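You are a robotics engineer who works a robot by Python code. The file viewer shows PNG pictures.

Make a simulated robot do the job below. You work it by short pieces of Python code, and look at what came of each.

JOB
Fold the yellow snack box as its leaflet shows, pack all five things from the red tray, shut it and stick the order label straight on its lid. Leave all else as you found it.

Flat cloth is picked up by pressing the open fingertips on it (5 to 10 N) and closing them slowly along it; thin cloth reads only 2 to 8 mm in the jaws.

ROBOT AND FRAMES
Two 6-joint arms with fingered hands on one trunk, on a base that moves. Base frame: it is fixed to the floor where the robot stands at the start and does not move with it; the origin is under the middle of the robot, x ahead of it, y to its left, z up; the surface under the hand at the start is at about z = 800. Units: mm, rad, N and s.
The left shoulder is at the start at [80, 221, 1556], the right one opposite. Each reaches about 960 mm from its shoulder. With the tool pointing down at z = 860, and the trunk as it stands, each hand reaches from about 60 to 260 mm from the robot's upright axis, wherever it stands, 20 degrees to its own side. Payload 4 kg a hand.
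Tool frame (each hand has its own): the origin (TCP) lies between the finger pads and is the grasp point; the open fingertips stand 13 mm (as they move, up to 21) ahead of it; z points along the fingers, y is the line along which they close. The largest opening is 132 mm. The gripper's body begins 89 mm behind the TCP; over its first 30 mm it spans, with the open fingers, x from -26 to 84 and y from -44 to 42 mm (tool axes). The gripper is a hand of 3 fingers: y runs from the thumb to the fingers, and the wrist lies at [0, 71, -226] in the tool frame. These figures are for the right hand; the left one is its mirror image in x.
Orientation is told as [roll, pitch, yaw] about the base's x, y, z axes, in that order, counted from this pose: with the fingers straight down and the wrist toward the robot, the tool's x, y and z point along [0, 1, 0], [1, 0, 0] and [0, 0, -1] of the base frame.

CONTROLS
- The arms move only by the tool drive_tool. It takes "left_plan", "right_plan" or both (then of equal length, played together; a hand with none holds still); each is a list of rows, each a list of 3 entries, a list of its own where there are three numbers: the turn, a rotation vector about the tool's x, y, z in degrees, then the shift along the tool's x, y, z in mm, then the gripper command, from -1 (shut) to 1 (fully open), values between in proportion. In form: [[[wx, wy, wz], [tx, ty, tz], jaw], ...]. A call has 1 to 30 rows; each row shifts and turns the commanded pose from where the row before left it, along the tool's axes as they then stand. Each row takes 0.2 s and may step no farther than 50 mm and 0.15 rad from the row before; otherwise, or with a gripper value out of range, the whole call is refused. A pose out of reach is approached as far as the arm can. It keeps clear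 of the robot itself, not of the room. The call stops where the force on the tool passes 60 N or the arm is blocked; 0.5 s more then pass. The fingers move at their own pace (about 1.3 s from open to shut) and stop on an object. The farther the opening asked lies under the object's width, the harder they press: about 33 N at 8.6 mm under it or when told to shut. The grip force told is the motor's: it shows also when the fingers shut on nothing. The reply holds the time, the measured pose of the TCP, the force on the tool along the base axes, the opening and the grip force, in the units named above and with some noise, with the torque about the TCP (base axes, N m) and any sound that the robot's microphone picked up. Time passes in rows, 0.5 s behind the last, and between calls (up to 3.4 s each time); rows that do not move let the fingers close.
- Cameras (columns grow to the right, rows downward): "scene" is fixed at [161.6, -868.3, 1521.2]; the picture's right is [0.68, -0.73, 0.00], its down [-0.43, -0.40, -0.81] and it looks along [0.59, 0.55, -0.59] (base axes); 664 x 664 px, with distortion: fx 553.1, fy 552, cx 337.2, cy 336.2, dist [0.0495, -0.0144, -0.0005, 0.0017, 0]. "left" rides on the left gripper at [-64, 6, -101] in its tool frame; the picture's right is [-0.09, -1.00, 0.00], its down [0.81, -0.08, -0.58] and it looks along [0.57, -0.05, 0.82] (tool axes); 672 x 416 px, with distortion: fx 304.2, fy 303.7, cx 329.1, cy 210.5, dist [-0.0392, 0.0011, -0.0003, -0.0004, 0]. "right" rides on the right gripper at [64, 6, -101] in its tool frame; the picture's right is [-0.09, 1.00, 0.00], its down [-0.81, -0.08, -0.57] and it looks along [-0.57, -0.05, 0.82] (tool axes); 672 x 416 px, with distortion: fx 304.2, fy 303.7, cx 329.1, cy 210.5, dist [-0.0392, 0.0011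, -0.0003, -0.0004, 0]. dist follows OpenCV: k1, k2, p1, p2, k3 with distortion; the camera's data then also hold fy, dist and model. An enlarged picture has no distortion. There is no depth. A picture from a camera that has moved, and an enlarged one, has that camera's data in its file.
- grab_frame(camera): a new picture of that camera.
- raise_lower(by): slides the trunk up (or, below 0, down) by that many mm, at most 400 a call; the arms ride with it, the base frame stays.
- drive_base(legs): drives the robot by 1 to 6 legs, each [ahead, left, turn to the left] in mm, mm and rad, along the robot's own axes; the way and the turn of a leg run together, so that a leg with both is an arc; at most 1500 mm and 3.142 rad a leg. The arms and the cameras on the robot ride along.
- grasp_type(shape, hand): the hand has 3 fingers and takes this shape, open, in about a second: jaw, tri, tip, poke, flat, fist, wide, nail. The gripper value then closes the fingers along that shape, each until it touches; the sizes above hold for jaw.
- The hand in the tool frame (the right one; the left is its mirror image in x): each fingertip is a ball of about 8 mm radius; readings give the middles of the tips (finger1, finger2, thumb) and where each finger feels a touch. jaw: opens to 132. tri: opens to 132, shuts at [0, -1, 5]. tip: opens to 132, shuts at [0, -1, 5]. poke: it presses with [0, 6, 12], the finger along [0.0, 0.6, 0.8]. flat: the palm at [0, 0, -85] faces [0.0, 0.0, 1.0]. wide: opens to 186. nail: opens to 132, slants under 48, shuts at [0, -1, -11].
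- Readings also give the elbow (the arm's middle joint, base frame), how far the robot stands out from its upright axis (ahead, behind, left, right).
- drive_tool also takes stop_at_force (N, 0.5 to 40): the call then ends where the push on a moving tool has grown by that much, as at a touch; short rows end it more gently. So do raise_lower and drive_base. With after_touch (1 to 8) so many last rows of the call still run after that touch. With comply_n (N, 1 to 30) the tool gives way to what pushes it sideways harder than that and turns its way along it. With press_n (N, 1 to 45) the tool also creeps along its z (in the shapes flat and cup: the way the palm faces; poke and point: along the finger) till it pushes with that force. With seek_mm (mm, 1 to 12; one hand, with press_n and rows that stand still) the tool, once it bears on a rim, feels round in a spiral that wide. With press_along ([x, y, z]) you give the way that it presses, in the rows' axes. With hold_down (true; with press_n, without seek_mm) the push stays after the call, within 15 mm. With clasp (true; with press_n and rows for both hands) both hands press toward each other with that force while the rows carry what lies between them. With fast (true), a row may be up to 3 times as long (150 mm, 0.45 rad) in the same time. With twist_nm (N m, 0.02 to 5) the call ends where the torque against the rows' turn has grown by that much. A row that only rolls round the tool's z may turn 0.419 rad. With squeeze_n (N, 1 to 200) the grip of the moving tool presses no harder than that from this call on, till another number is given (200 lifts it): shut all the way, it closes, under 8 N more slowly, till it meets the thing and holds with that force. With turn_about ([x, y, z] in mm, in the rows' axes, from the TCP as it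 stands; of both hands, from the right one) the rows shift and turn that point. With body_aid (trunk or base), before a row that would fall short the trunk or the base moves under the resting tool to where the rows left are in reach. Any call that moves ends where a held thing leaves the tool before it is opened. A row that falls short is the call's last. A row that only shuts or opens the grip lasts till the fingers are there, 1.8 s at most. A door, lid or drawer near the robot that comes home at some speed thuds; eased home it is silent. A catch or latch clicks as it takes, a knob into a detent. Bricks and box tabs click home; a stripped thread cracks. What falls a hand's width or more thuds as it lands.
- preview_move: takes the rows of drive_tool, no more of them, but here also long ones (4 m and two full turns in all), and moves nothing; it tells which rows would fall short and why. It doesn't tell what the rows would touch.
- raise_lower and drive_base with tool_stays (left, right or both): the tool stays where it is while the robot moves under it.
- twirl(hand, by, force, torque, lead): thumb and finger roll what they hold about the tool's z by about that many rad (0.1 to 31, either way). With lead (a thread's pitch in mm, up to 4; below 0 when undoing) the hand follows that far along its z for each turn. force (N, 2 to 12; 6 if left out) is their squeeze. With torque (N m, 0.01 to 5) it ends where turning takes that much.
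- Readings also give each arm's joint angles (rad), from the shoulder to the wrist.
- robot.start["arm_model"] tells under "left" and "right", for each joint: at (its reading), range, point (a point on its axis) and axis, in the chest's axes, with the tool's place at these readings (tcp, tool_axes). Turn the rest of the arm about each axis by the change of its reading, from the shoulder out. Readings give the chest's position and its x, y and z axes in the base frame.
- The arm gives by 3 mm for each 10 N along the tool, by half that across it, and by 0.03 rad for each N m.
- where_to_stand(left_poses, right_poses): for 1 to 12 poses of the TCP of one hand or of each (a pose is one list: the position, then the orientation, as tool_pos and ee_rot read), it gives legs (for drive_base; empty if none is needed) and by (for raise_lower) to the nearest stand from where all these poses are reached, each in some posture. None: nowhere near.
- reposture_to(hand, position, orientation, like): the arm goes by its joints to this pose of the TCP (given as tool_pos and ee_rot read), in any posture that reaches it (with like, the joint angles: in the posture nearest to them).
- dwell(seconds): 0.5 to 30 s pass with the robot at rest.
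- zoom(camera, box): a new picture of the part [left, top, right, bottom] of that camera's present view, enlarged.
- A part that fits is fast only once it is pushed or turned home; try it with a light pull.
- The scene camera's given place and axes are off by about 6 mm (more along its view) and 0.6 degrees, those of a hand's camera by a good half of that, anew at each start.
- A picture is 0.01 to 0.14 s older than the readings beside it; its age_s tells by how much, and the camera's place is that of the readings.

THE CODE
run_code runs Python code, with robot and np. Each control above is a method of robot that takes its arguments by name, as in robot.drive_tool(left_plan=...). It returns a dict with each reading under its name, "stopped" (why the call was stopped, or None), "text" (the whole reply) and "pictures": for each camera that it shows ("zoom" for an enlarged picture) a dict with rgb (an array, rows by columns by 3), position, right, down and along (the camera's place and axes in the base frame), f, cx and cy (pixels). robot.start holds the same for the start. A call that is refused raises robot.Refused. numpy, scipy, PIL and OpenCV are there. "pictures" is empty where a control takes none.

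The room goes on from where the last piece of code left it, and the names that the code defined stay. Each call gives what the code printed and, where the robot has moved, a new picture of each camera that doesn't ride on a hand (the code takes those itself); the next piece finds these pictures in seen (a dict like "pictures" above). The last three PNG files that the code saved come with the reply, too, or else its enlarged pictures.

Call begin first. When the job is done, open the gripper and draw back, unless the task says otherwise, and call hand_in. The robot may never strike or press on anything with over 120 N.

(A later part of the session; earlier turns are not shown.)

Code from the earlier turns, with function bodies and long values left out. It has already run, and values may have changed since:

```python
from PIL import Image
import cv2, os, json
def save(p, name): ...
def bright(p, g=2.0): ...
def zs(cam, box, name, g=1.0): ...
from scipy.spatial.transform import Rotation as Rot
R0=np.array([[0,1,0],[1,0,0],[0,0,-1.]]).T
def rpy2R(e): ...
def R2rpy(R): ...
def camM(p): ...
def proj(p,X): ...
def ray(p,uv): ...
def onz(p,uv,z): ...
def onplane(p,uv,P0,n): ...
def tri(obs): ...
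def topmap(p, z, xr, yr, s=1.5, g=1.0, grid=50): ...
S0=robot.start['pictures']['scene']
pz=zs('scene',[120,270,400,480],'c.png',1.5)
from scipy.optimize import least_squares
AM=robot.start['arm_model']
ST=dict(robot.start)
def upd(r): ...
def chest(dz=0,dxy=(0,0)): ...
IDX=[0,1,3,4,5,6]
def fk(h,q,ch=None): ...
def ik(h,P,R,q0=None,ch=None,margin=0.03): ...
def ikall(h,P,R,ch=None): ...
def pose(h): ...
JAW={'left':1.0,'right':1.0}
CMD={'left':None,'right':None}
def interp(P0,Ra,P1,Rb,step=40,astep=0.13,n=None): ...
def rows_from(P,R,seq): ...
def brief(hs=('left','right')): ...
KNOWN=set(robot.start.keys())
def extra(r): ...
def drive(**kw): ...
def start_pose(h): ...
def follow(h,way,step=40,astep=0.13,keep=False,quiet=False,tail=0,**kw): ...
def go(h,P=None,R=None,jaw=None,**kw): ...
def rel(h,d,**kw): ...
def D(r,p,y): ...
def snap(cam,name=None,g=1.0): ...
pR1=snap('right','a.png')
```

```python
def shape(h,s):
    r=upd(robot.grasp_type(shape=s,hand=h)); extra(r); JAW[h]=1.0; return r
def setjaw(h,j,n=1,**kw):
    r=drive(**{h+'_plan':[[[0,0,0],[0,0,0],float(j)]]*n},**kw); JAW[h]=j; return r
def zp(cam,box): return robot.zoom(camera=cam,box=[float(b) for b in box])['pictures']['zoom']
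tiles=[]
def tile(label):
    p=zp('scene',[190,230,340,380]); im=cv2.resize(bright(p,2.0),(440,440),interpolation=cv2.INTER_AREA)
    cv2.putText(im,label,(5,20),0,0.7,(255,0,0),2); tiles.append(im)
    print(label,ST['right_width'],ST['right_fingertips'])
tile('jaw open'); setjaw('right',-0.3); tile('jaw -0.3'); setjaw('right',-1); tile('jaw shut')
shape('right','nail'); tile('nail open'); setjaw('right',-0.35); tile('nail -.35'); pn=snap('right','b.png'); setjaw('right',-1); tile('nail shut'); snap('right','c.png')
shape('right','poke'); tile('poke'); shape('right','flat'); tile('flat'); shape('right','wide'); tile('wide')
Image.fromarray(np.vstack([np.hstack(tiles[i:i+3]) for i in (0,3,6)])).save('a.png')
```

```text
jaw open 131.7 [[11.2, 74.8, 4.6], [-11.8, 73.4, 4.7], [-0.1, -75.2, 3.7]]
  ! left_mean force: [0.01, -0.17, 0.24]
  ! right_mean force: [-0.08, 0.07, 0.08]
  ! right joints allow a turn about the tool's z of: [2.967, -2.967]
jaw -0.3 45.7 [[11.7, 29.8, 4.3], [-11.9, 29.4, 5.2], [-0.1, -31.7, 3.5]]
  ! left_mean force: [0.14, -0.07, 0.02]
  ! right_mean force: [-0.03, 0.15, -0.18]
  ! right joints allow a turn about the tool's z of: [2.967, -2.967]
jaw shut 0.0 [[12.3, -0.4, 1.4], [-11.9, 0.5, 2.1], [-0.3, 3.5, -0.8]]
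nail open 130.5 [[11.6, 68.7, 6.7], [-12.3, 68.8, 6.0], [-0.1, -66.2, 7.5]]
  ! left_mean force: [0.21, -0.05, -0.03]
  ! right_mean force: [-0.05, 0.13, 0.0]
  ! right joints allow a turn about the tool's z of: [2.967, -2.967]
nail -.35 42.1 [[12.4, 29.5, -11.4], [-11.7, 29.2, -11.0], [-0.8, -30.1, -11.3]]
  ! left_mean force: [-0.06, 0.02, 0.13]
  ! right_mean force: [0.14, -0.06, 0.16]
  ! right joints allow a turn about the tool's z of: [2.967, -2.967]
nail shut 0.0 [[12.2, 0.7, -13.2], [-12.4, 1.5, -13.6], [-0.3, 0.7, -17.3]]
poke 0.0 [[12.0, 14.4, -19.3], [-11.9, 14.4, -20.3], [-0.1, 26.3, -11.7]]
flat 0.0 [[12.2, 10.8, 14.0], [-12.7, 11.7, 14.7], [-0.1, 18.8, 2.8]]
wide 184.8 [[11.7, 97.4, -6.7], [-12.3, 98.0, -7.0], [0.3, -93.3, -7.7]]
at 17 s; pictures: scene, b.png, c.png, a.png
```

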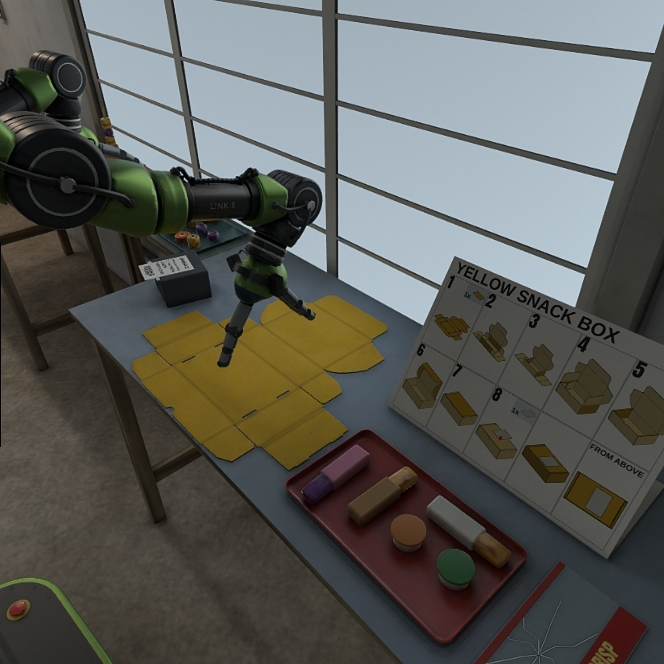

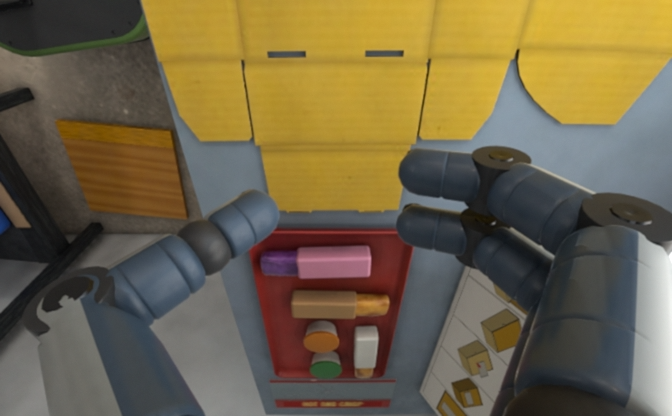

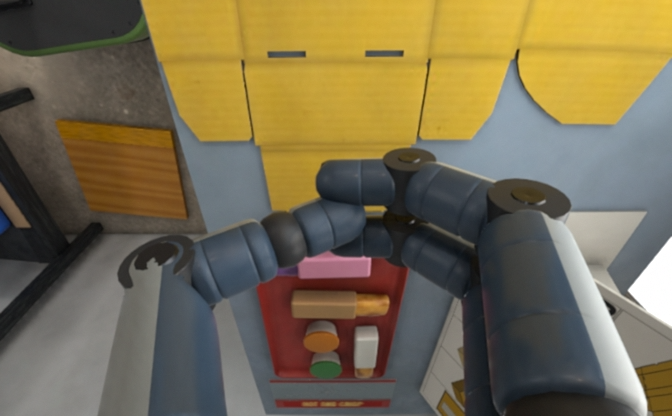

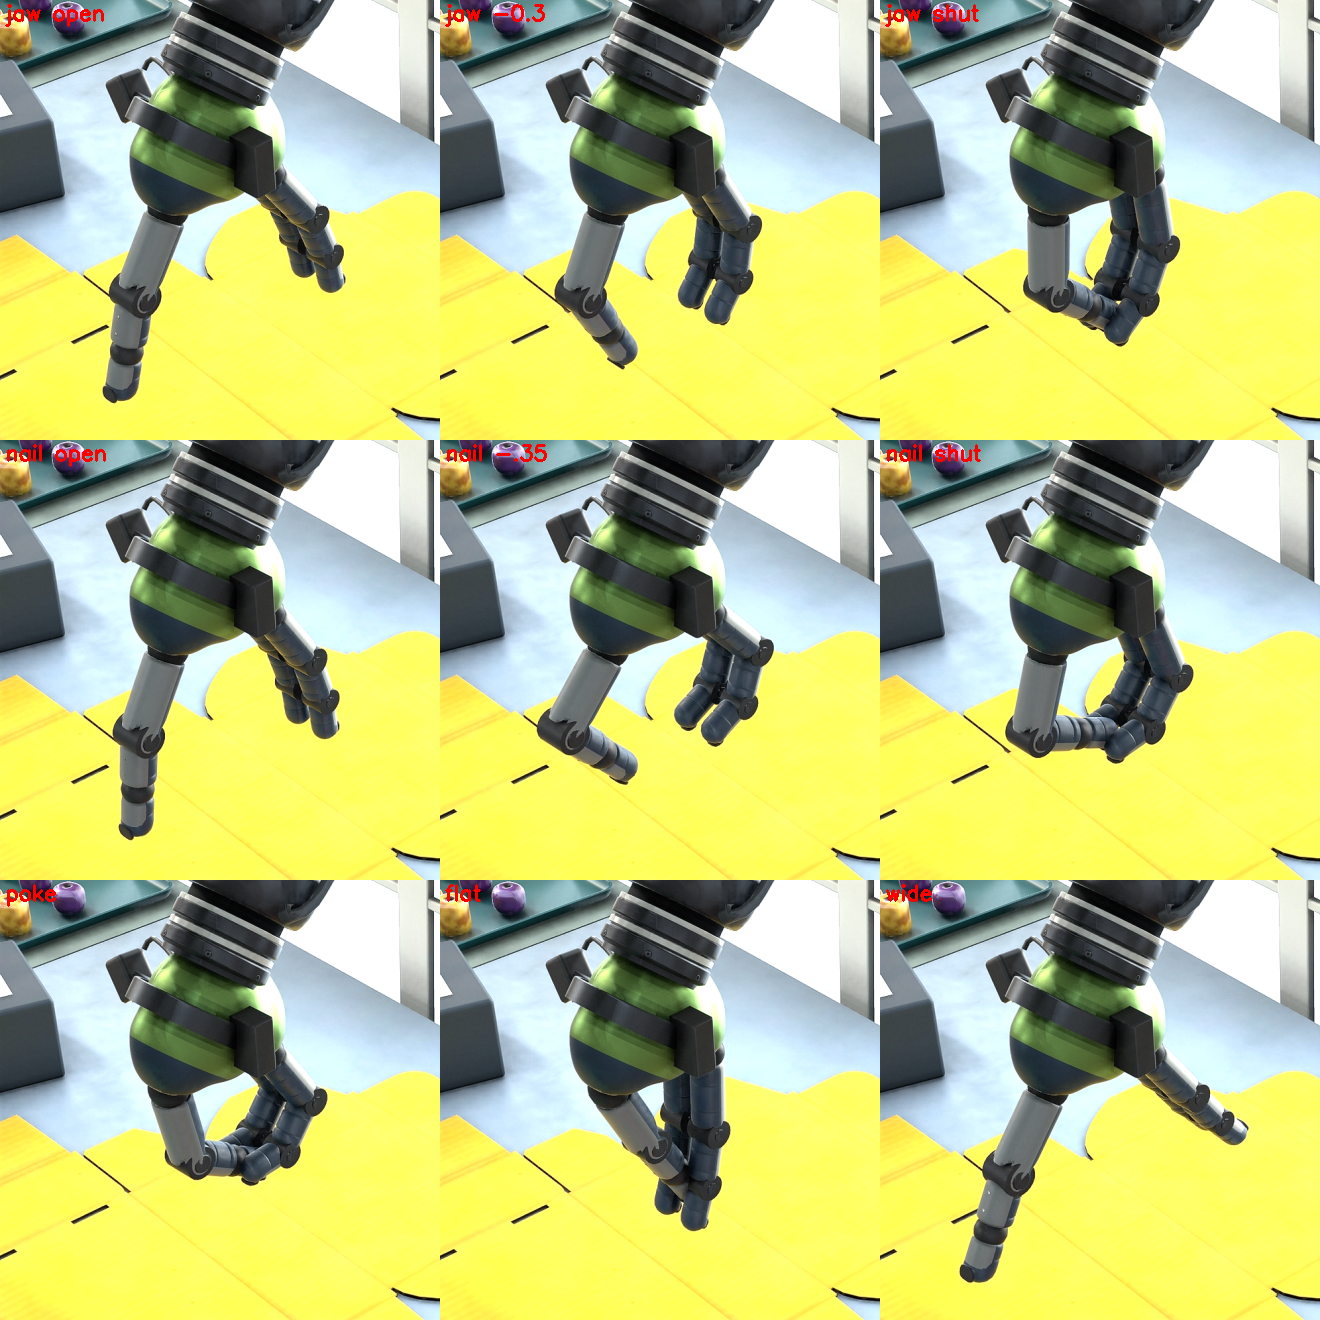

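```python
def Rzy(z,y):
    z=np.array(z,float); z/=np.linalg.norm(z); y=np.array(y,float); y=y-z*(y@z); y/=np.linalg.norm(y)
    return np.array([np.cross(y,z),y,z]).T
def check(h,way,q0=None,ch=None,P=None,R=None,verbose=True,margin=0.0):
    if P is None: P,R=pose(h)
    q=np.array(ST[h+'_joint angles'] if q0 is None else q0); worst=0; mm=9; maxdq=0
    rng=np.array(AM[h]['range'])
    for w in way:
        P1=P if w[0] is None else np.array(w[0],float); R1=R if len(w)<2 or w[1] is None else w[1]
        for a,b in interp(P,R,P1,R1):
            q1,e=ik(h,a,b,q,ch,margin=margin); maxdq=max(maxdq,np.abs(q1-q).max()); q=q1; worst=max(worst,e)
            mm=min(mm,np.min(np.minimum(q-rng[:,0],rng[:,1]-q)[IDX]))
        P,R=P1,R1
        if verbose: print('   chk',h,P,np.round(q,2),'err %.1f'%e)
    if verbose: print('   worst %.1f margin %.2f maxdq %.2f'%(worst,mm,maxdq))
    return worst,q,mm
def extra(r):
    for l in r['text'].split('\n'):
        k=l.split(':')[0]
        if k not in KNOWN and l.strip() and 'joints allow' not in l and 'mean force' not in l: print('  !',l)
shape('right','jaw')
s35,c35=np.sin(np.radians(35)),np.cos(np.radians(35))
RcamR=Rzy([s35,0,-c35],[0,-1,0]); RcamL=Rzy([s35,0,-c35],[0,1,0])
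wr=[([640,-265,975],D(0,-10,-40)),([680,-200,1020],RcamR)]
check('right',wr)
wl=[([700,290,1060],Rzy([s35,0,-c35],[1,1,0])),([700,220,1040],RcamL)]
check('left',wl)
```

```text
chk right [ 640. -265.  975.] [ 0.11  0.62  0.    0.88  0.3  -1.93  0.63] err 0.0
   chk right [ 680. -200. 1020.] [ 0.11  0.25  0.    1.44  0.8  -1.28  1.16] err 0.0
   worst 0.5 margin 0.00 maxdq 0.12
   chk left [ 700.  290. 1060.] [ 0.23  0.45  0.    1.33  0.54 -1.76  0.6 ] err 0.0
   chk left [ 700.  220. 1040.] [ 0.14  0.31  0.    1.41  0.8  -1.32  1.16] err 0.0
   worst 0.0 margin 0.01 maxdq 0.11
at 18 s; pictures: scene
```

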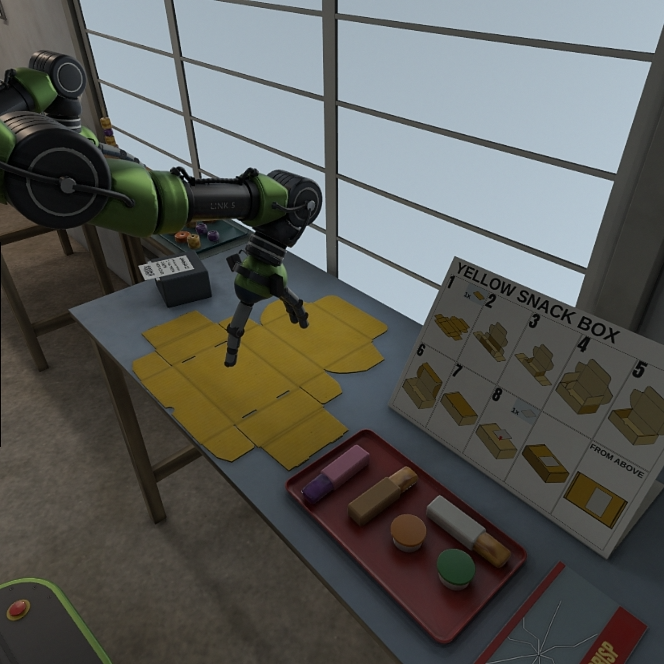

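```python
follow('left',wl)
follow('right',[([630,-265,972],D(0,-5,-25))]+wr)
go('right',[680,-150,1020],RcamR)
pR1=snap('right','a.png'); pL1=snap('left','b.png')
Image.fromarray(topmap(pR1,802,(420,1040),(-460,200),s=1.6)).save('c.png')
```

```text
L [ 700.4  220.1 1041.5] [-34.9  -0.1  90. ] F [-0.7  0.2  0. ] w 132.1 g 0.1 q [ 0.14  0.3   0.    1.43  0.8  -1.33  1.16]
  ! right hand out of reach, approached as far as the arm can: row 2 (row 2: joint 5 at its end (1 is at the shoulder); short by 2.0 mm and 0.105 rad)
  R [ 630.  -264.3  970. ] [-0.1 -1.6 -6.4] F [-0.3 -0.9  0.2] w 131.7 g 0.1 q [ 0.08  0.76  0.    0.6   0.02 -2.02  0.03]
  ! right hand out of reach, approached as far as the arm can: row 1 (row 1: joint 5 at its end (1 is at the shoulder); short by 6.0 mm and 0.07 rad)
  R [ 633.1 -260.7  972.1] [ 1.  -2.2 -9.6] F [0.5 1.1 0.6] w 131.7 g 0.0 q [ 0.09  0.75  0.    0.62  0.07 -2.02  0.08]
at 22 s; pictures: scene, a.png, b.png, c.png
```

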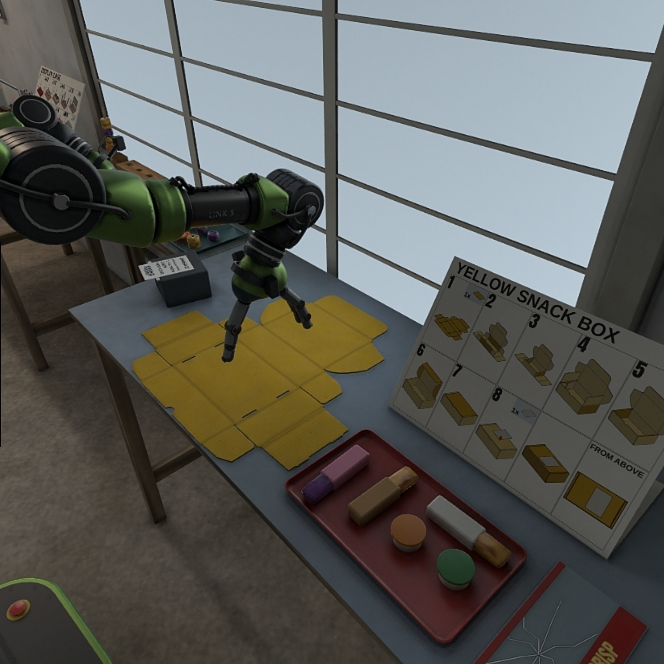

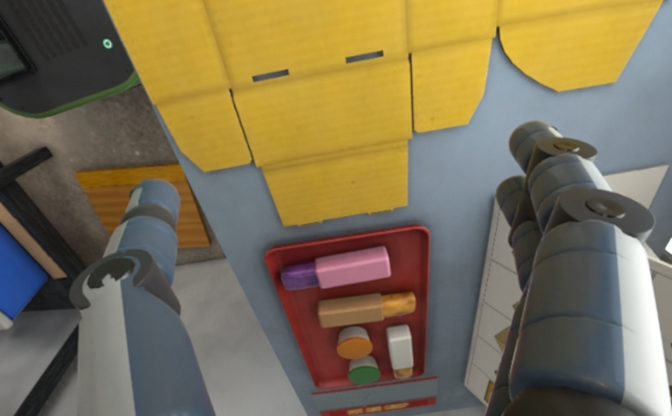

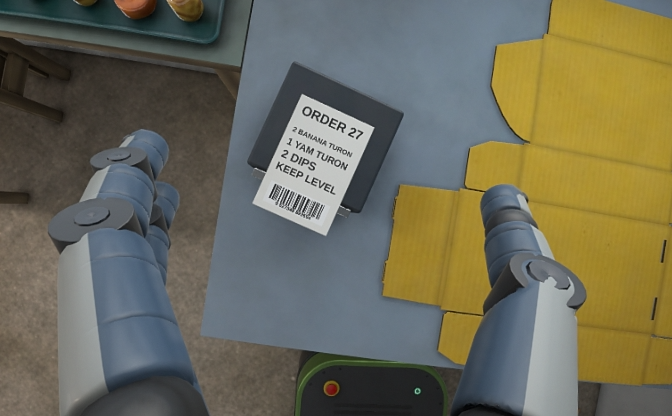

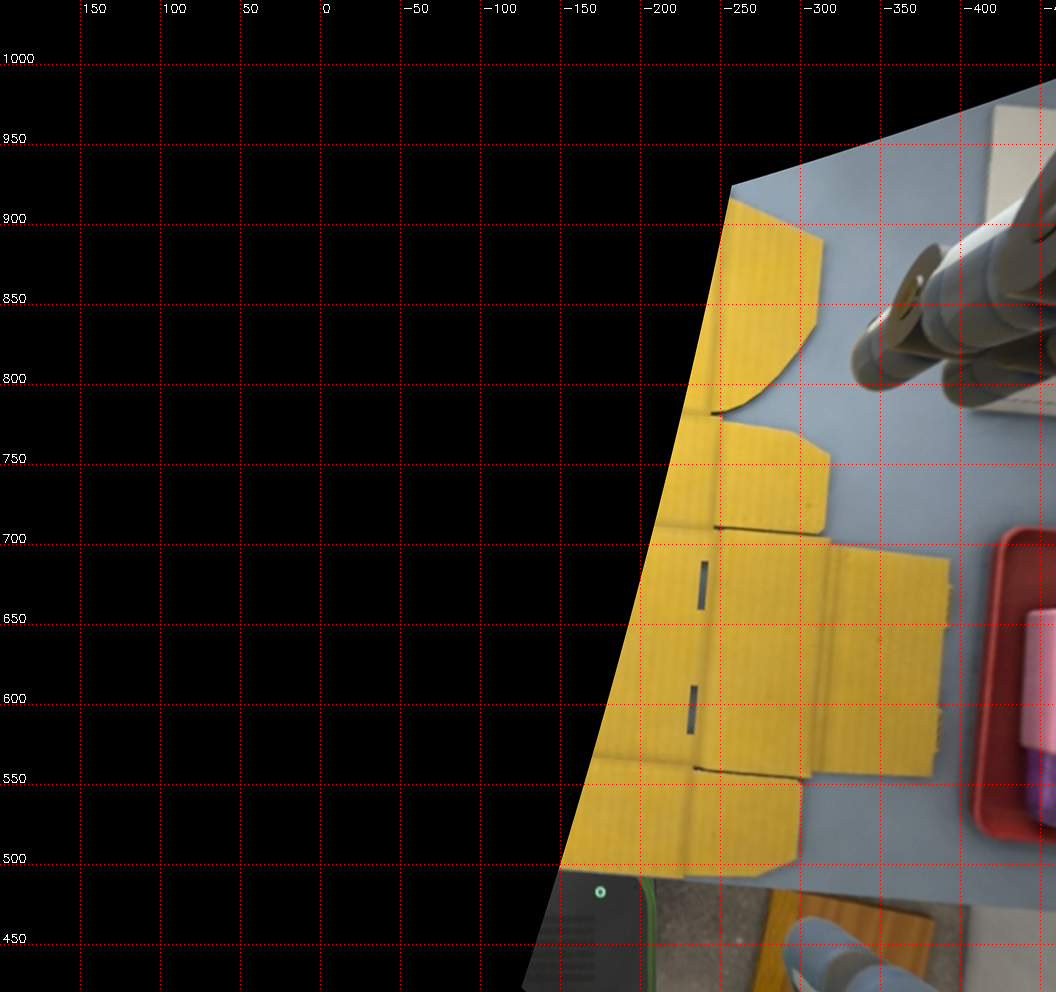

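```python
def repo(h,P,R,like=None):
    kw=dict(hand=h,position=[float(a) for a in P],orientation=[float(a) for a in R2rpy(R)])
    if like is not None: kw['like']=[float(a) for a in like]
    r=upd(robot.reposture_to(**kw)); extra(r); CMD[h]=None; brief([h]); return r
repo('right',[680,-150,1020],RcamR,[0.11,0.25,0,1.44,0.8,-1.28,1.16])
pR1=snap('right','a.png')
Image.fromarray(topmap(pR1,802,(420,1040),(-460,200),s=1.6)).save('b.png')
Image.fromarray(topmap(pL1,802,(420,1040),(-260,400),s=1.6)).save('c.png')
```

```text
R [ 678.6 -150.4 1021.2] [ 34.9   0.1 -90.1] F [ 0.3  1.  -0.6] w 131.7 g 0.0 q [ 0.    0.23  0.    1.47  0.76 -1.21  1.25]
at 25 s; pictures: scene, a.png, b.png, c.png
```

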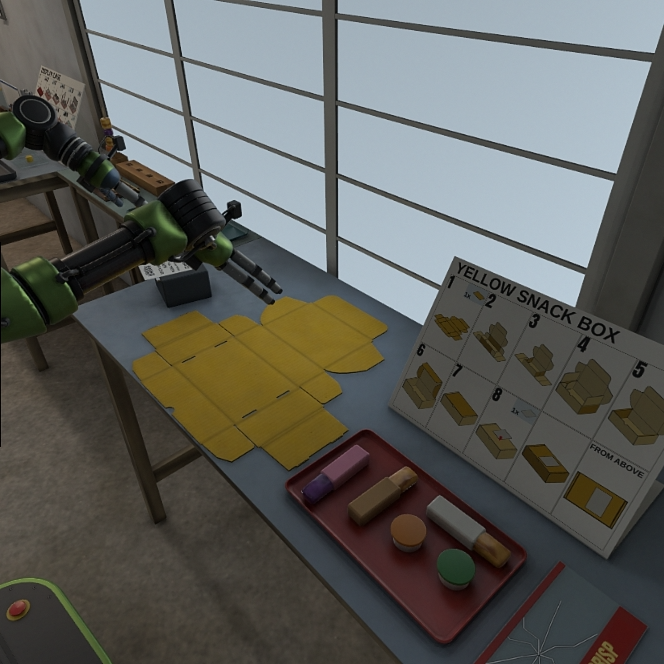

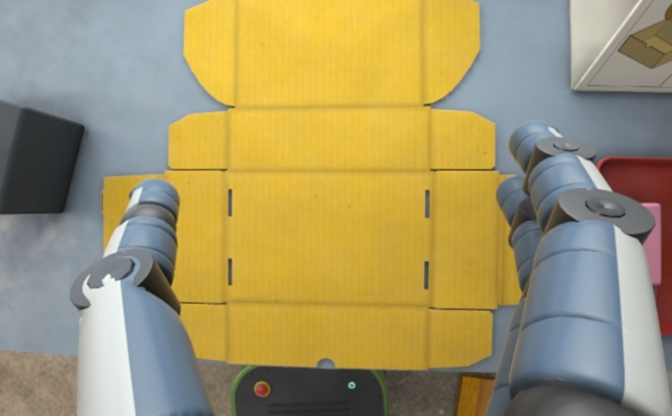

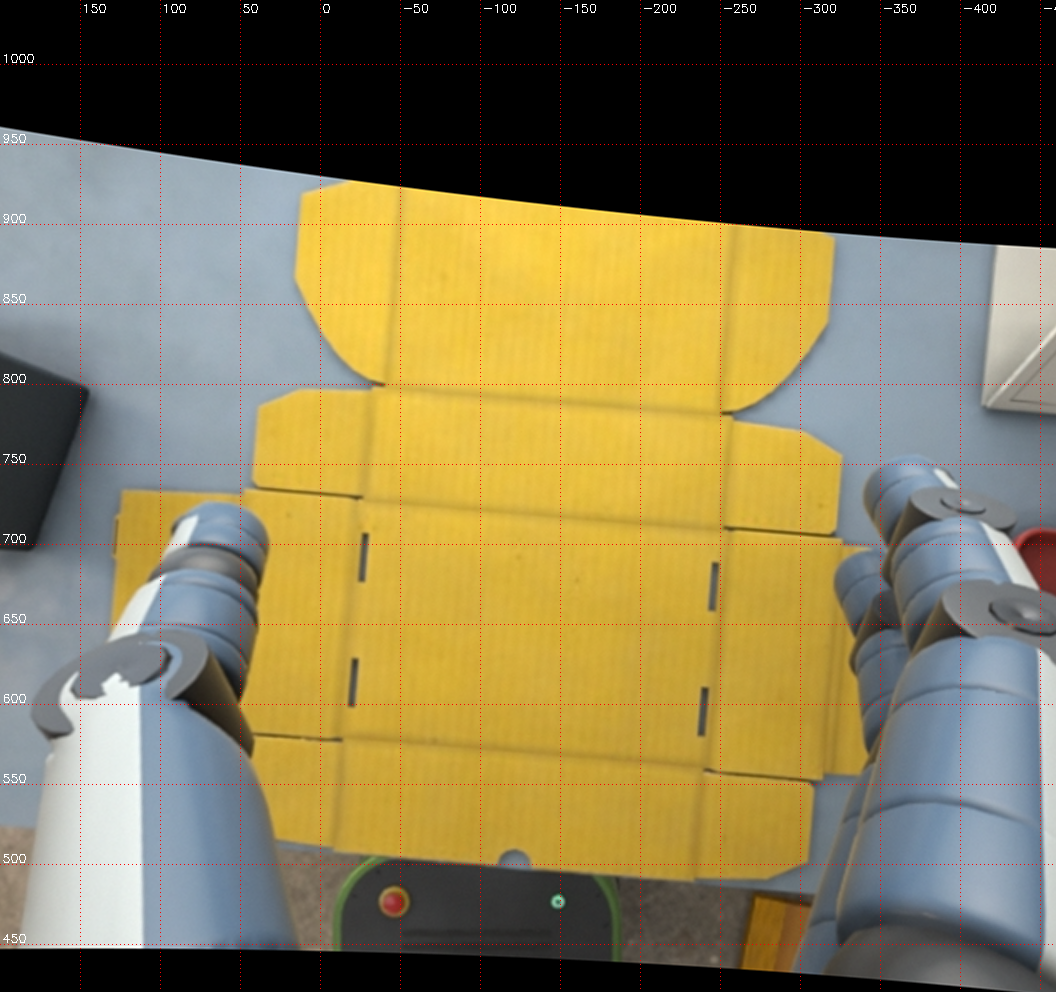

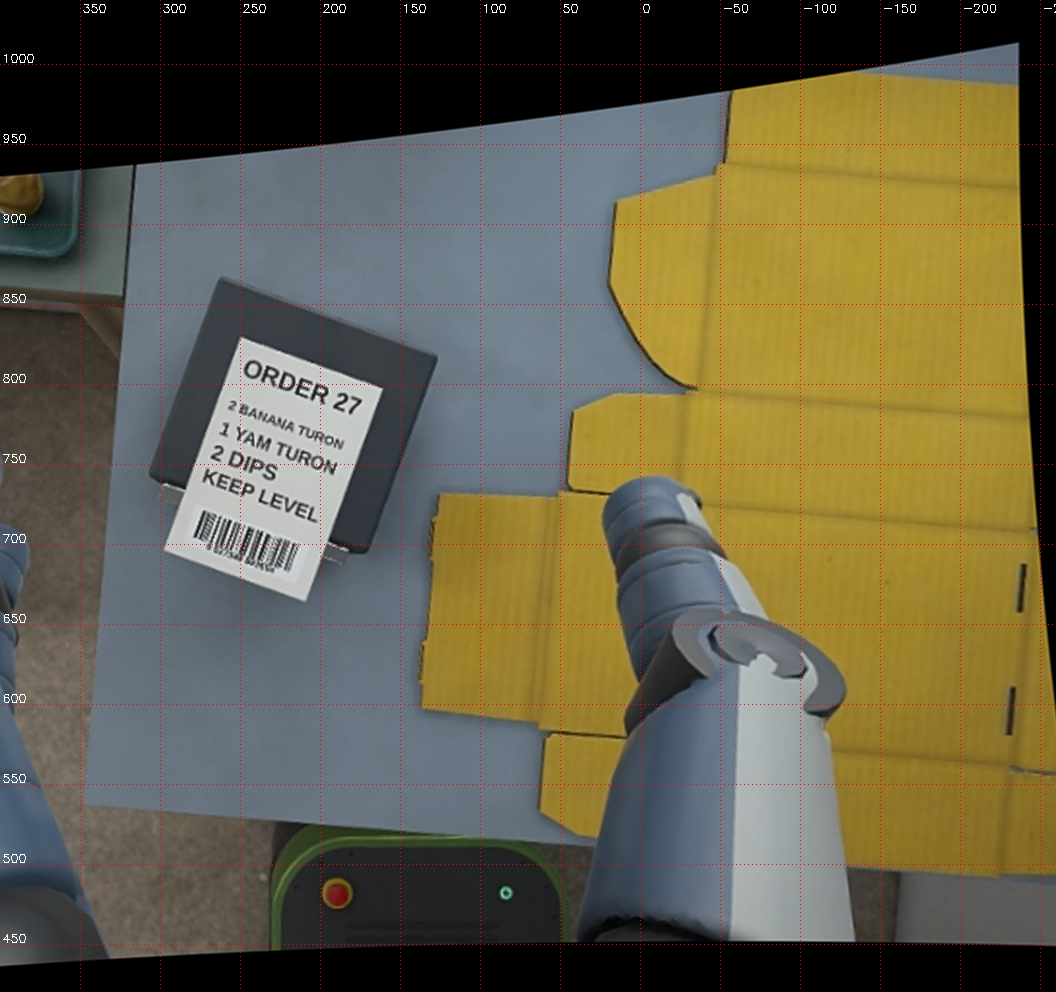

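```python
from scipy import ndimage as ndi
SL=np.array([[691,-26,802],[613,-20,802],[673,-244,802],[595,-238,802.]])
def yellow(rgb):
    a=np.asarray(rgb).astype(float); return (a[...,0]-a[...,2])/(a.sum(2)/3+10)
def slot_obs(cam,pts=None,dbg=None):
    pts=SL if pts is None else pts
    p=snap(cam); out={}
    H,W=p['rgb'].shape[:2]
    for i,X in enumerate(pts):
        uv=proj(p,X)[0]; dist=np.linalg.norm(X-p['position']); hw=max(40*p['f']/dist,20)
        if uv[0]-hw<0 or uv[1]-hw<0 or uv[0]+hw>W or uv[1]+hw>H: continue
        z=zp(cam,[uv[0]-hw,uv[1]-hw,uv[0]+hw,uv[1]+hw])
        a=np.asarray(z['rgb']).astype(float); d=cv2.GaussianBlur(a[...,0]-a[...,2],(0,0),1.5)
        m=d<0.5*np.median(d); lab,n=ndi.label(m); best=None
        for k in range(1,n+1):
            yy,xx=np.nonzero(lab==k)
            if len(yy)<150 or yy.min()==0 or xx.min()==0 or yy.max()==m.shape[0]-1 or xx.max()==m.shape[1]-1: continue
            Q=onz(z,np.c_[xx,yy][::5],802); ex=np.ptp(Q[:,0]); c=Q.mean(0)
            if 24<ex<37 and np.ptp(Q[:,1])<12 and np.linalg.norm(c-X)<22: best=(xx.mean(),yy.mean(),c)
        if best: out[i]=({k:v for k,v in z.items() if k!='rgb'},best[:2],best[2])
    return out
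OBS=[]
def rec(cam):
    o=slot_obs(cam); OBS.append((cam,pose(cam) if cam!='scene' else None,o))
    print(cam,{i:np.round(v[2][:2],1).tolist() for i,v in o.items()})
def dwell(s=0.5):
    r=upd(robot.dwell(seconds=s)); extra(r); return r
dwell(); rec('right'); rec('scene')
def Rt(tilt,az,yaw):
    # hand vertical with this yaw (deg), then fingers leaned by tilt toward azimuth az
    a=np.radians(az); ax=np.array([np.sin(a),-np.cos(a),0])
    return Rot.from_rotvec(ax*np.radians(tilt)).as_matrix()@D(0,0,yaw)
views=[([660,-130,930],Rt(35,0,-90)),([760,-150,960],Rt(10,0,-90)),([600,-150,960],Rt(50,0,-100)),([640,-160,960],Rt(25,-45,-135)),([640,-220,960],Rt(10,0,-150)),([700,-100,1000],Rt(35,20,-60))]
for v in views:
    e,q,mm=check('right',[v],verbose=False,margin=0.06)
    print(e,q)
    if e<1:
        go('right',*v,quiet=True); dwell(); rec('right')
```

```text
right {0: [691.3, -27.5], 1: [613.2, -20.9], 2: [673.3, -245.8], 3: [595.0, -239.4]}
scene {0: [688.3, -38.5], 1: [610.5, -32.4], 2: [670.3, -255.1], 3: [592.4, -248.9]}
1.5125841360049852e-11 [-0.04  0.22  0.    1.22  0.84 -0.99  1.07]
right {0: [692.8, -27.6], 1: [614.9, -21.3], 2: [674.7, -245.8], 3: [596.7, -239.2]}
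15.809155532439329 [-0.    0.93  0.    0.21  0.8  -1.07  1.13]
9.892328691385335e-12 [-0.   -0.09  0.    1.52  1.11 -0.78  0.84]
right {0: [690.9, -26.2], 1: [612.5, -19.6], 2: [672.1, -245.2], 3: [593.7, -238.4]}
8.461658242653329e-13 [-0.17  0.19  0.    1.4   0.15 -0.8   2.31]
right {0: [688.4, -27.0], 1: [610.1, -20.4], 2: [669.8, -246.0], 3: [591.4, -239.3]}
8.449735743164969e-13 [ 0.08  0.22  0.    1.38  0.5  -0.88  2.33]
right {0: [688.3, -29.7], 1: [610.5, -23.1], 2: [669.5, -247.2], 3: [591.6, -240.5]}
7.659487666337902e-13 [-0.03  0.43  0.    1.13  0.8  -1.44  0.79]
right {0: [692.7, -24.6], 1: [614.1, -17.9], 2: [674.1, -244.1], 3: [595.6, -237.4]}
at 38 s; pictures: scene, 093_zoom.png, 094_zoom.png, 095_zoom.png
```

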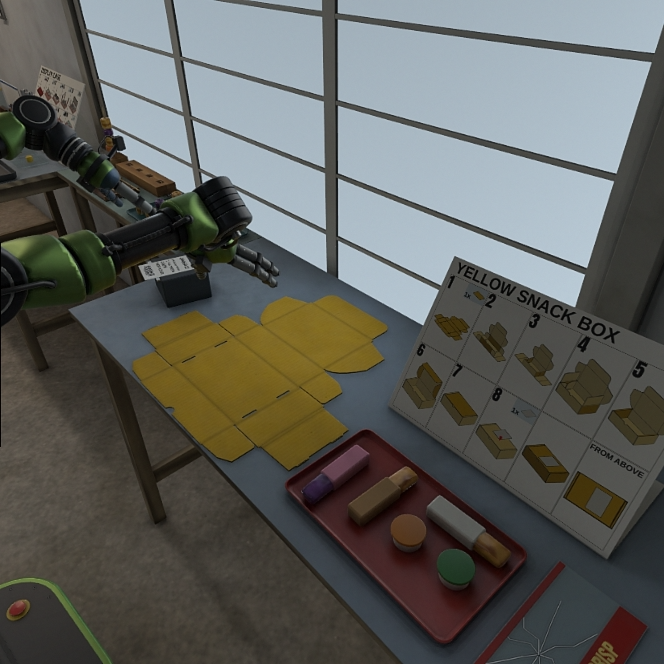

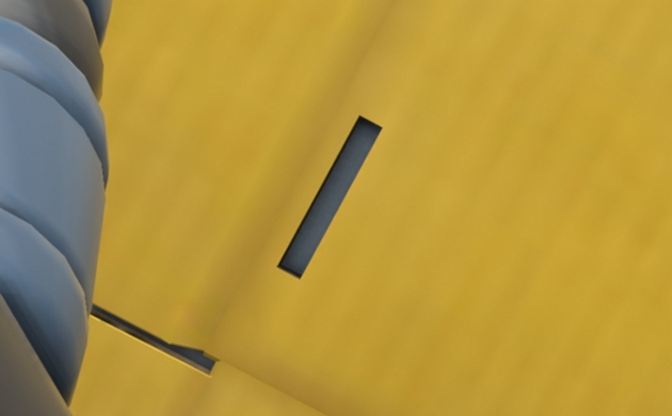

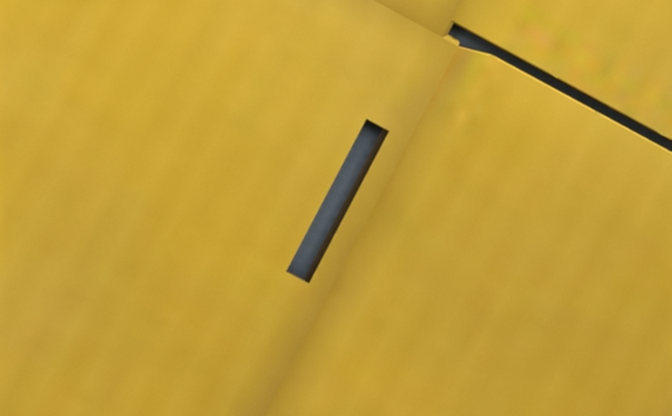

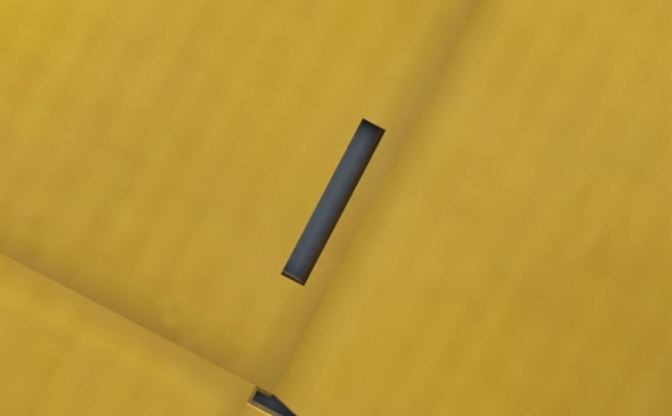

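```python
def trunk(by,stay='both'):
    kw=dict(by=float(by))
    if stay: kw['tool_stays']=stay
    r=upd(robot.raise_lower(**kw)); extra(r); print('chest',ST['chest position']); return r
trunk(-80)
def tryviews(h,views):
    for v in views:
        e,q,mm=check(h,[v],verbose=False,margin=0.06)
        if e<1:
            go(h,*v,quiet=True); dwell(); rec(h)
        else: print('skip',e,q)
tryviews('right',[([760,-150,930],Rt(0,0,-90)),([640,-260,900],Rt(0,0,-140)),([620,-130,880],Rt(55,0,-90))])
go('right',[600,-420,1020],Rt(30,0,-90))
tryviews('left',[([680,-120,1020],Rt(35,0,90)),([660,-130,930],Rt(35,0,90)),([750,-110,930],Rt(5,0,90)),([600,-120,960],Rt(50,0,100)),([640,-110,960],Rt(25,45,135)),([640,-20,920],Rt(0,0,140)),([700,-130,1000],Rt(35,-20,70)),([620,-130,880],Rt(55,0,90))])
go('left',[660,60,1000],Rt(35,0,90))
Image.fromarray(np.zeros((8,8,3),np.uint8)).save('a.png')
```

```text
chest [4.7, 0.5, 1477.4]
skip 22.329846487838427 [-0.    1.02  0.    0.21  0.74 -1.24  1.32]
right {1: [610.9, -23.1], 2: [670.1, -247.0], 3: [592.4, -240.3]}
right {0: [690.4, -24.9], 2: [671.7, -244.6]}
  R [ 601.  -422.9 1021.7] [ 29.7  -0.2 -90.3] F [-0.2  0.3  0. ] w 131.7 g 0.1 q [ 0.59  0.32  0.    1.61  0.88 -1.84  1.08]
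left {0: [691.2, -27.1], 1: [613.9, -20.7], 2: [673.2, -243.0], 3: [596.0, -236.4]}
left {0: [689.6, -27.2], 1: [612.6, -21.1], 2: [672.2, -242.3], 3: [595.3, -235.9]}
skip 37.83793416464952 [-0.38  1.01  0.    0.21  0.78 -0.89  1.51]
left {0: [690.6, -27.7], 1: [613.0, -21.4], 2: [672.9, -244.1], 3: [595.3, -237.7]}
skip 1.6075258894473547 [-0.66  0.52  0.    1.14 -0.3  -0.91  2.94]
left {0: [689.5, -26.0], 1: [613.1, -19.7], 3: [595.6, -232.5]}
left {0: [689.8, -27.7], 1: [612.5, -21.5], 2: [672.0, -243.7], 3: [594.8, -237.1]}
left {0: [688.5, -26.5]}
  L [661.7  63.6 999.6] [-35.2   0.1  90.1] F [ 0.3 -0.1 -0.8] w 132.1 g 0.1 q [-0.19  0.22  0.    1.65  0.62 -1.22  1.51]
at 65 s; pictures: scene, a.png
```

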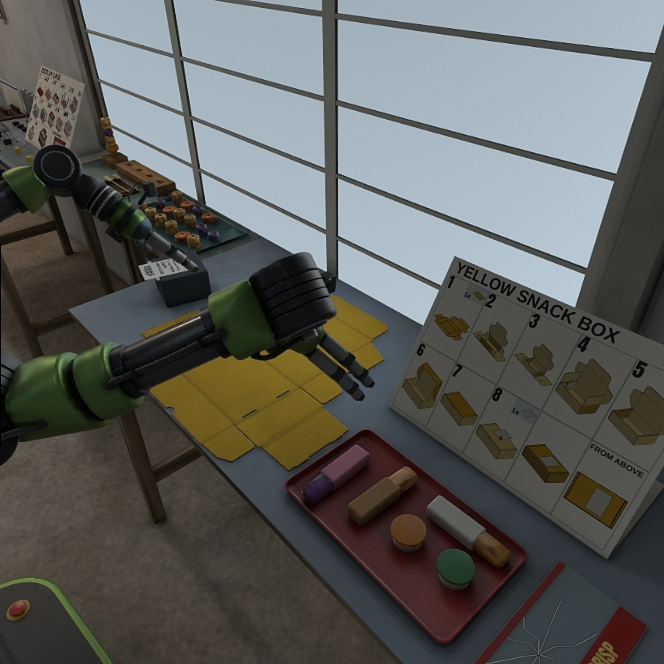

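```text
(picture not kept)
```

```python
CAL={c:np.zeros(6) for c in('left','right','scene')}
def corr(p,cam,c=None):
    c=CAL[cam] if c is None else c
    q=dict(p); M=camM(p); U,_,Vt=np.linalg.svd(M); M=U@Vt
    q['position']=np.array(p['position'])+M.T@c[:3]
    M2=Rot.from_rotvec(c[3:]).as_matrix()@M
    q['right'],q['down'],q['along']=M2; return q
def resid(x,pr=True):
    cs={'left':x[:6],'right':x[6:12],'scene':x[12:18]}; P=x[18:].reshape(4,3); r=[]
    for cam,ps,o in OBS:
        for i,(z,uv,_) in o.items():
            q=corr(z,cam,cs[cam]); v=ray(q,uv)[0]; d=P[i]-q['position']
            r+=list((d-v*(d@v))/0.6)
    for c in('left','right'): r+=list(cs[c][:3]/2.5)+list(cs[c][3:]/0.005)
    r+=list(cs['scene'][:3]/6)+list(cs['scene'][3:]/0.008)
    r+=list((P[:,2]-P[:,2].mean())/0.1)
    return np.array(r)
s=least_squares(resid,np.r_[np.zeros(18),SL.ravel()],x_scale=np.r_[[1,1,1,.003,.003,.003]*3,np.ones(12)])
print(np.sqrt(np.mean(s.fun**2))*0.6); 
for i,c in enumerate(('left','right','scene')):
    CAL[c]=s.x[6*i:6*i+6].copy(); print(c,CAL[c][:3],np.degrees(CAL[c][3:]))
SLT=s.x[18:].reshape(4,3); print(SLT)
for cam,ps,o in OBS:
    print(cam,[np.round((onz(corr(z,cam),uv,SLT[i,2])[0]-SLT[i])[:2],1).tolist() for i,(z,uv,_) in o.items()])
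```

```text
0.46393305095462656
left [-1.99 -1.15 -3.95] [0.41 0.05 0.12]
right [-2.86  2.11  0.5 ] [ 0.03 -0.02  0.2 ]
scene [-1.69 -2.78 -0.19] [-0.15  0.31 -0.  ]
[[ 689.24  -23.25  800.94]
 [ 610.9   -17.19  800.94]
 [ 671.62 -242.76  800.91]
 [ 593.11 -236.5   800.92]]
right [[-0.3, -0.9], [-0.3, -0.8], [0.0, -0.4], [-0.0, -0.4]]
scene [[0.2, 0.1], [-0.0, -0.1], [-0.1, 0.1], [-0.1, -0.2]]
right [[1.3, -1.1], [1.4, -1.0], [1.5, -0.4], [1.8, -0.3]]
right [[-0.0, 0.7], [-0.3, 1.0], [-0.3, 0.7], [-0.5, 0.9]]
right [[-0.3, 0.7], [-0.7, 0.9], [-0.6, 0.2], [-0.9, 0.4]]
right [[0.6, -0.9], [0.4, -0.7], [-0.1, -0.9], [-0.1, -0.7]]
right [[0.1, 0.3], [-0.4, 0.6], [-0.2, -0.1], [-0.4, 0.1]]
right [[-0.1, 0.6], [-0.2, 0.0], [-0.2, 0.2]]
right [[-1.1, 1.5], [-1.3, 1.0]]
left [[0.5, -0.1], [0.3, 0.3], [0.3, 0.3], [0.3, 0.3]]
left [[-0.0, 0.3], [-0.2, 0.6], [0.3, 0.6], [0.2, 0.4]]
left [[0.5, -0.8], [0.4, -0.4], [0.6, -0.8], [0.4, -0.9]]
left [[-0.4, -1.0], [-0.1, -0.8], [-0.3, 0.0]]
left [[-0.2, -0.2], [-0.5, 0.1], [-0.3, -0.0], [-0.2, 0.0]]
left [[-0.3, 1.4]]
at 65 s; pictures: none, as the robot has not moved
```

```python
def snap(cam,name=None,g=1.0):
    p=corr(robot.grab_frame(camera=cam)['pictures'][cam],cam)
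    if name: Image.fromarray(bright(p,g)).save(name)
    return p
def zp(cam,box): return corr(robot.zoom(camera=cam,box=[float(b) for b in box])['pictures']['zoom'],cam)
class Fr:
    def __init__(s,x,y,yaw,z=799.0): s.o=np.array([x,y,z],float); s.yaw=yaw; s.R=Rot.from_euler('z',yaw,degrees=True).as_matrix()
    def w(s,p): return s.o+np.array(p,float)@s.R.T
    def b(s,P): return (np.array(P,float)-s.o)@s.R
    def __repr__(s): return 'Fr(%.1f,%.1f,%.2f)'%(s.o[0],s.o[1],s.yaw)
B=Fr(641.2,-129.9,-4.55)
def bmap(ps,ur,vr,s=2.0,h=2.0,g=1.0,grid=20,F=None):
    F=F or B
    us=np.arange(ur[1],ur[0],-1/s); vs=np.arange(vr[1],vr[0],-1/s)
    UU,VV=np.meshgrid(us,vs,indexing='ij'); P=F.w(np.stack([UU.ravel(),VV.ravel(),np.full(UU.size,h)],1))
    im=np.zeros((len(us),len(vs),3),np.uint8)
    for p in (ps if isinstance(ps,list) else [ps]):
        uv=proj(p,P).reshape(len(us),len(vs),2).astype(np.float32); H,W=p['rgb'].shape[:2]
        c=((P-p['position'])@p['along']).reshape(len(us),len(vs))
        ok=(uv[...,0]>1)&(uv[...,0]<W-2)&(uv[...,1]>1)&(uv[...,1]<H-2)&(c>1)
        t=cv2.remap(bright(p,g),uv[...,0],uv[...,1],cv2.INTER_CUBIC); im[ok]=t[ok]
    if grid:
        for x in range(int(np.ceil(ur[0]/grid))*grid,int(ur[1]),grid):
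            r=int(round((ur[1]-x)*s)); im[min(r,len(us)-1),::6]=(255,0,0); cv2.putText(im,str(x),(2,r-2),0,0.4,(255,255,255),1)
        for y in range(int(np.ceil(vr[0]/grid))*grid,int(vr[1]),grid):
            c=int(round((vr[1]-y)*s)); im[::6,min(c,len(vs)-1)]=(255,0,0); cv2.putText(im,str(y),(c+2,12),0,0.35,(255,255,255),1)
    return im
def sv(im,name): Image.fromarray(im).save(name)
go('left',[660,200,1040],Rt(35,0,90))
go('right',[660,-190,1000],Rt(35,0,-90)); dwell()
ps=[zp('right',[x,y,x+168,y+104]) for x in (170,330) for y in (0,100,200,300)]
sv(bmap(ps,(-160,240),(-280,20),s=3.2),'a.png')
go('right',[800,-150,1020],Rt(45,0,-90)); dwell()
ps=[zp('right',[x,y,x+168,y+104]) for x in (170,330) for y in (0,100,200,300)]
sv(bmap(ps,(60,400),(-200,120),s=3),'b.png')
```

```text
L [ 660.6  197.6 1041.7] [-35.1   0.2  90. ] F [-0.3 -0.4 -0.2] w 132.1 g 0.0 q [ 0.11  0.23  0.    1.76  0.76 -1.49  1.37]
  R [ 659.4 -188.3  999.4] [ 35.   -0.2 -89.7] F [ 0.   0.3 -0.3] w 131.7 g 0.1 q [ 0.09  0.2   0.    1.68  0.76 -1.4   1.31]
  R [ 801.7 -150.7 1022.1] [ 45.   -0.1 -90.2] F [-0.5  0.1  0.6] w 131.7 g 0.1 q [ 0.    0.5   0.    1.22  0.8  -1.1   1.13]
at 71 s; pictures: scene, a.png, b.png
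```

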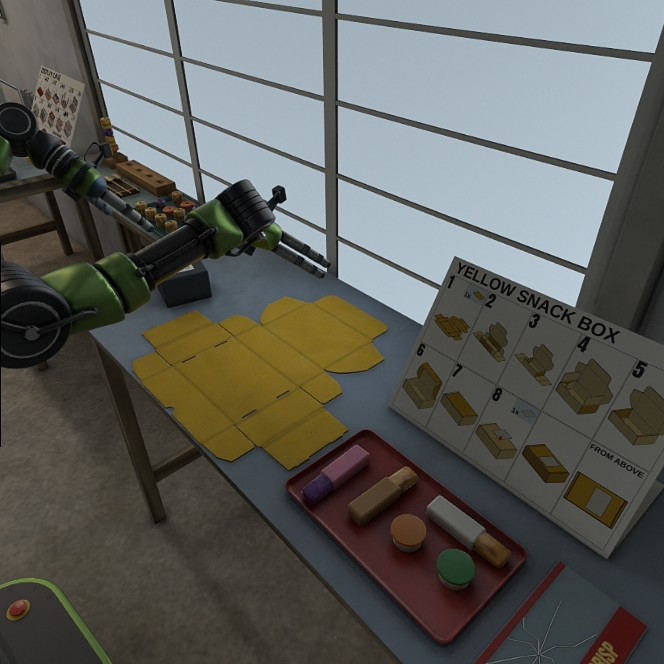

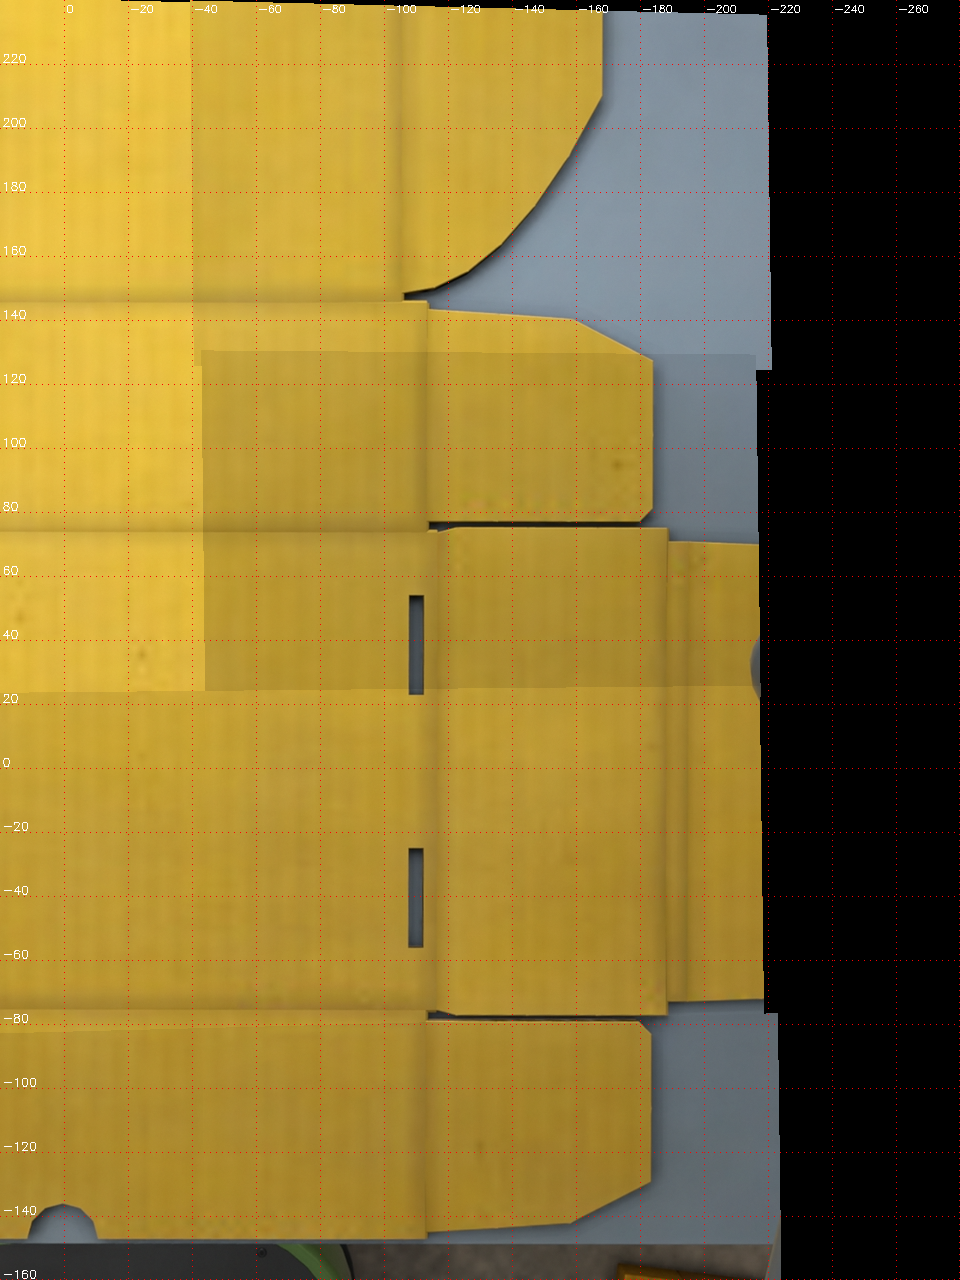

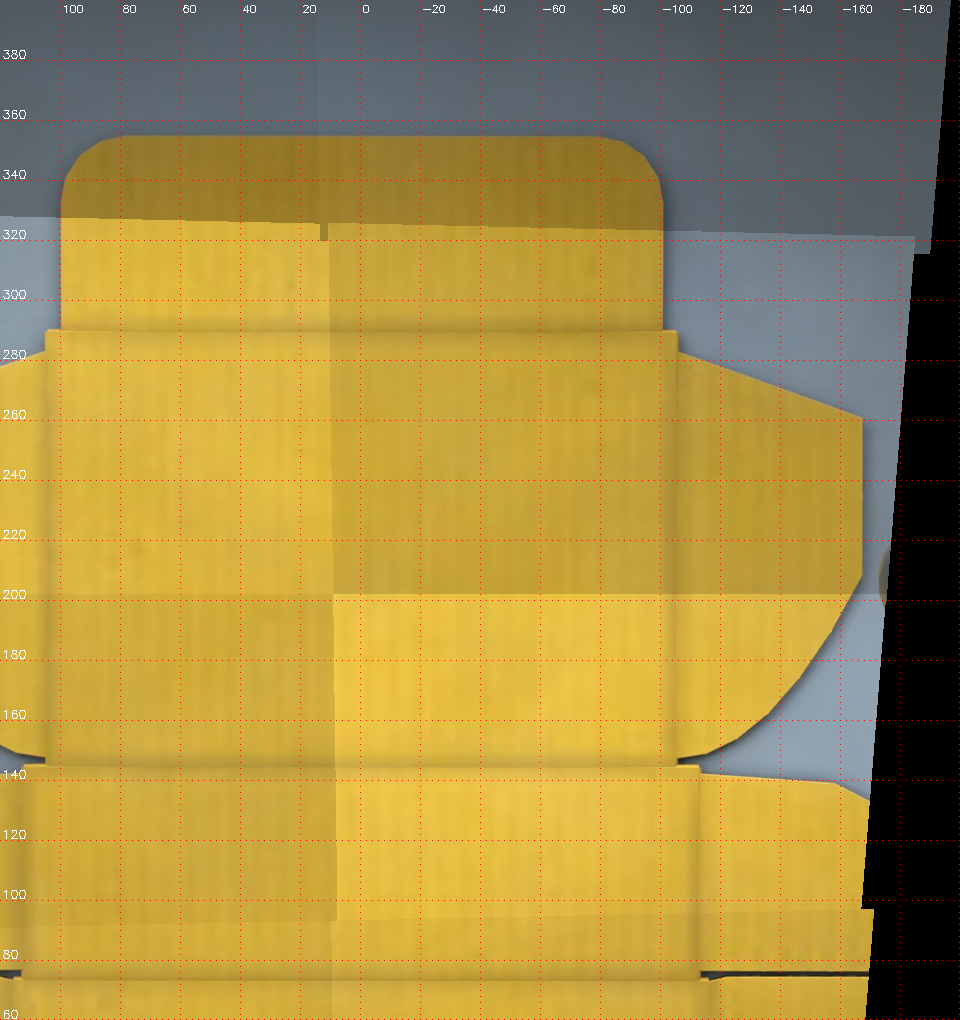

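```python
def base(legs,stay=None):
    kw=dict(legs=[[float(a) for a in l] for l in legs])
    if stay: kw['tool_stays']=stay
    r=upd(robot.drive_base(**kw)); extra(r); CMD['left']=CMD['right']=None
    print('base',ST['robot x, y, heading'],'chest',ST['chest position'],r['stopped']); return r
go('right',[560,-230,1020],Rt(30,0,-90))
go('left',[560,200,1040],Rt(30,0,90))
print(ST['robot x, y, heading'],ST['stands out'])
base([[125,-85,0],[0,0,-0.083]])
brief()
```

```text
R [ 558.6 -230.  1018. ] [ 29.9   0.1 -90. ] F [-0.4  1.3  0.4] w 131.7 g 0.1 q [ 0.22  0.02  0.    1.98  0.79 -1.64  1.37]
  L [ 558.8  200.3 1039.8] [-29.9  -0.1  90. ] F [ 0.3 -0.3  0.7] w 132.1 g 0.1 q [ 0.13  0.03  0.    2.04  0.76 -1.63  1.47]
[2.2, 0.3, 0.004] [584.0, 290.0, 327.0, 361.0]
base [125.6, -88.1, -0.078] chest [128.6, -86.5, 1477.5] None
  L [ 696.5   67.4 1039.5] [-29.8  -0.1  85.3] F [-1.   0.   0.2] w 132.1 g 0.1 q [ 0.13  0.03  0.    2.05  0.76 -1.64  1.47]
  R [ 663.3 -362.7 1018.3] [ 30.   -0.1 -94.7] F [-0.8  0.1 -0.4] w 131.7 g 0.0 q [ 0.22  0.02  0.    1.98  0.79 -1.64  1.37]
at 77 s; pictures: scene
```

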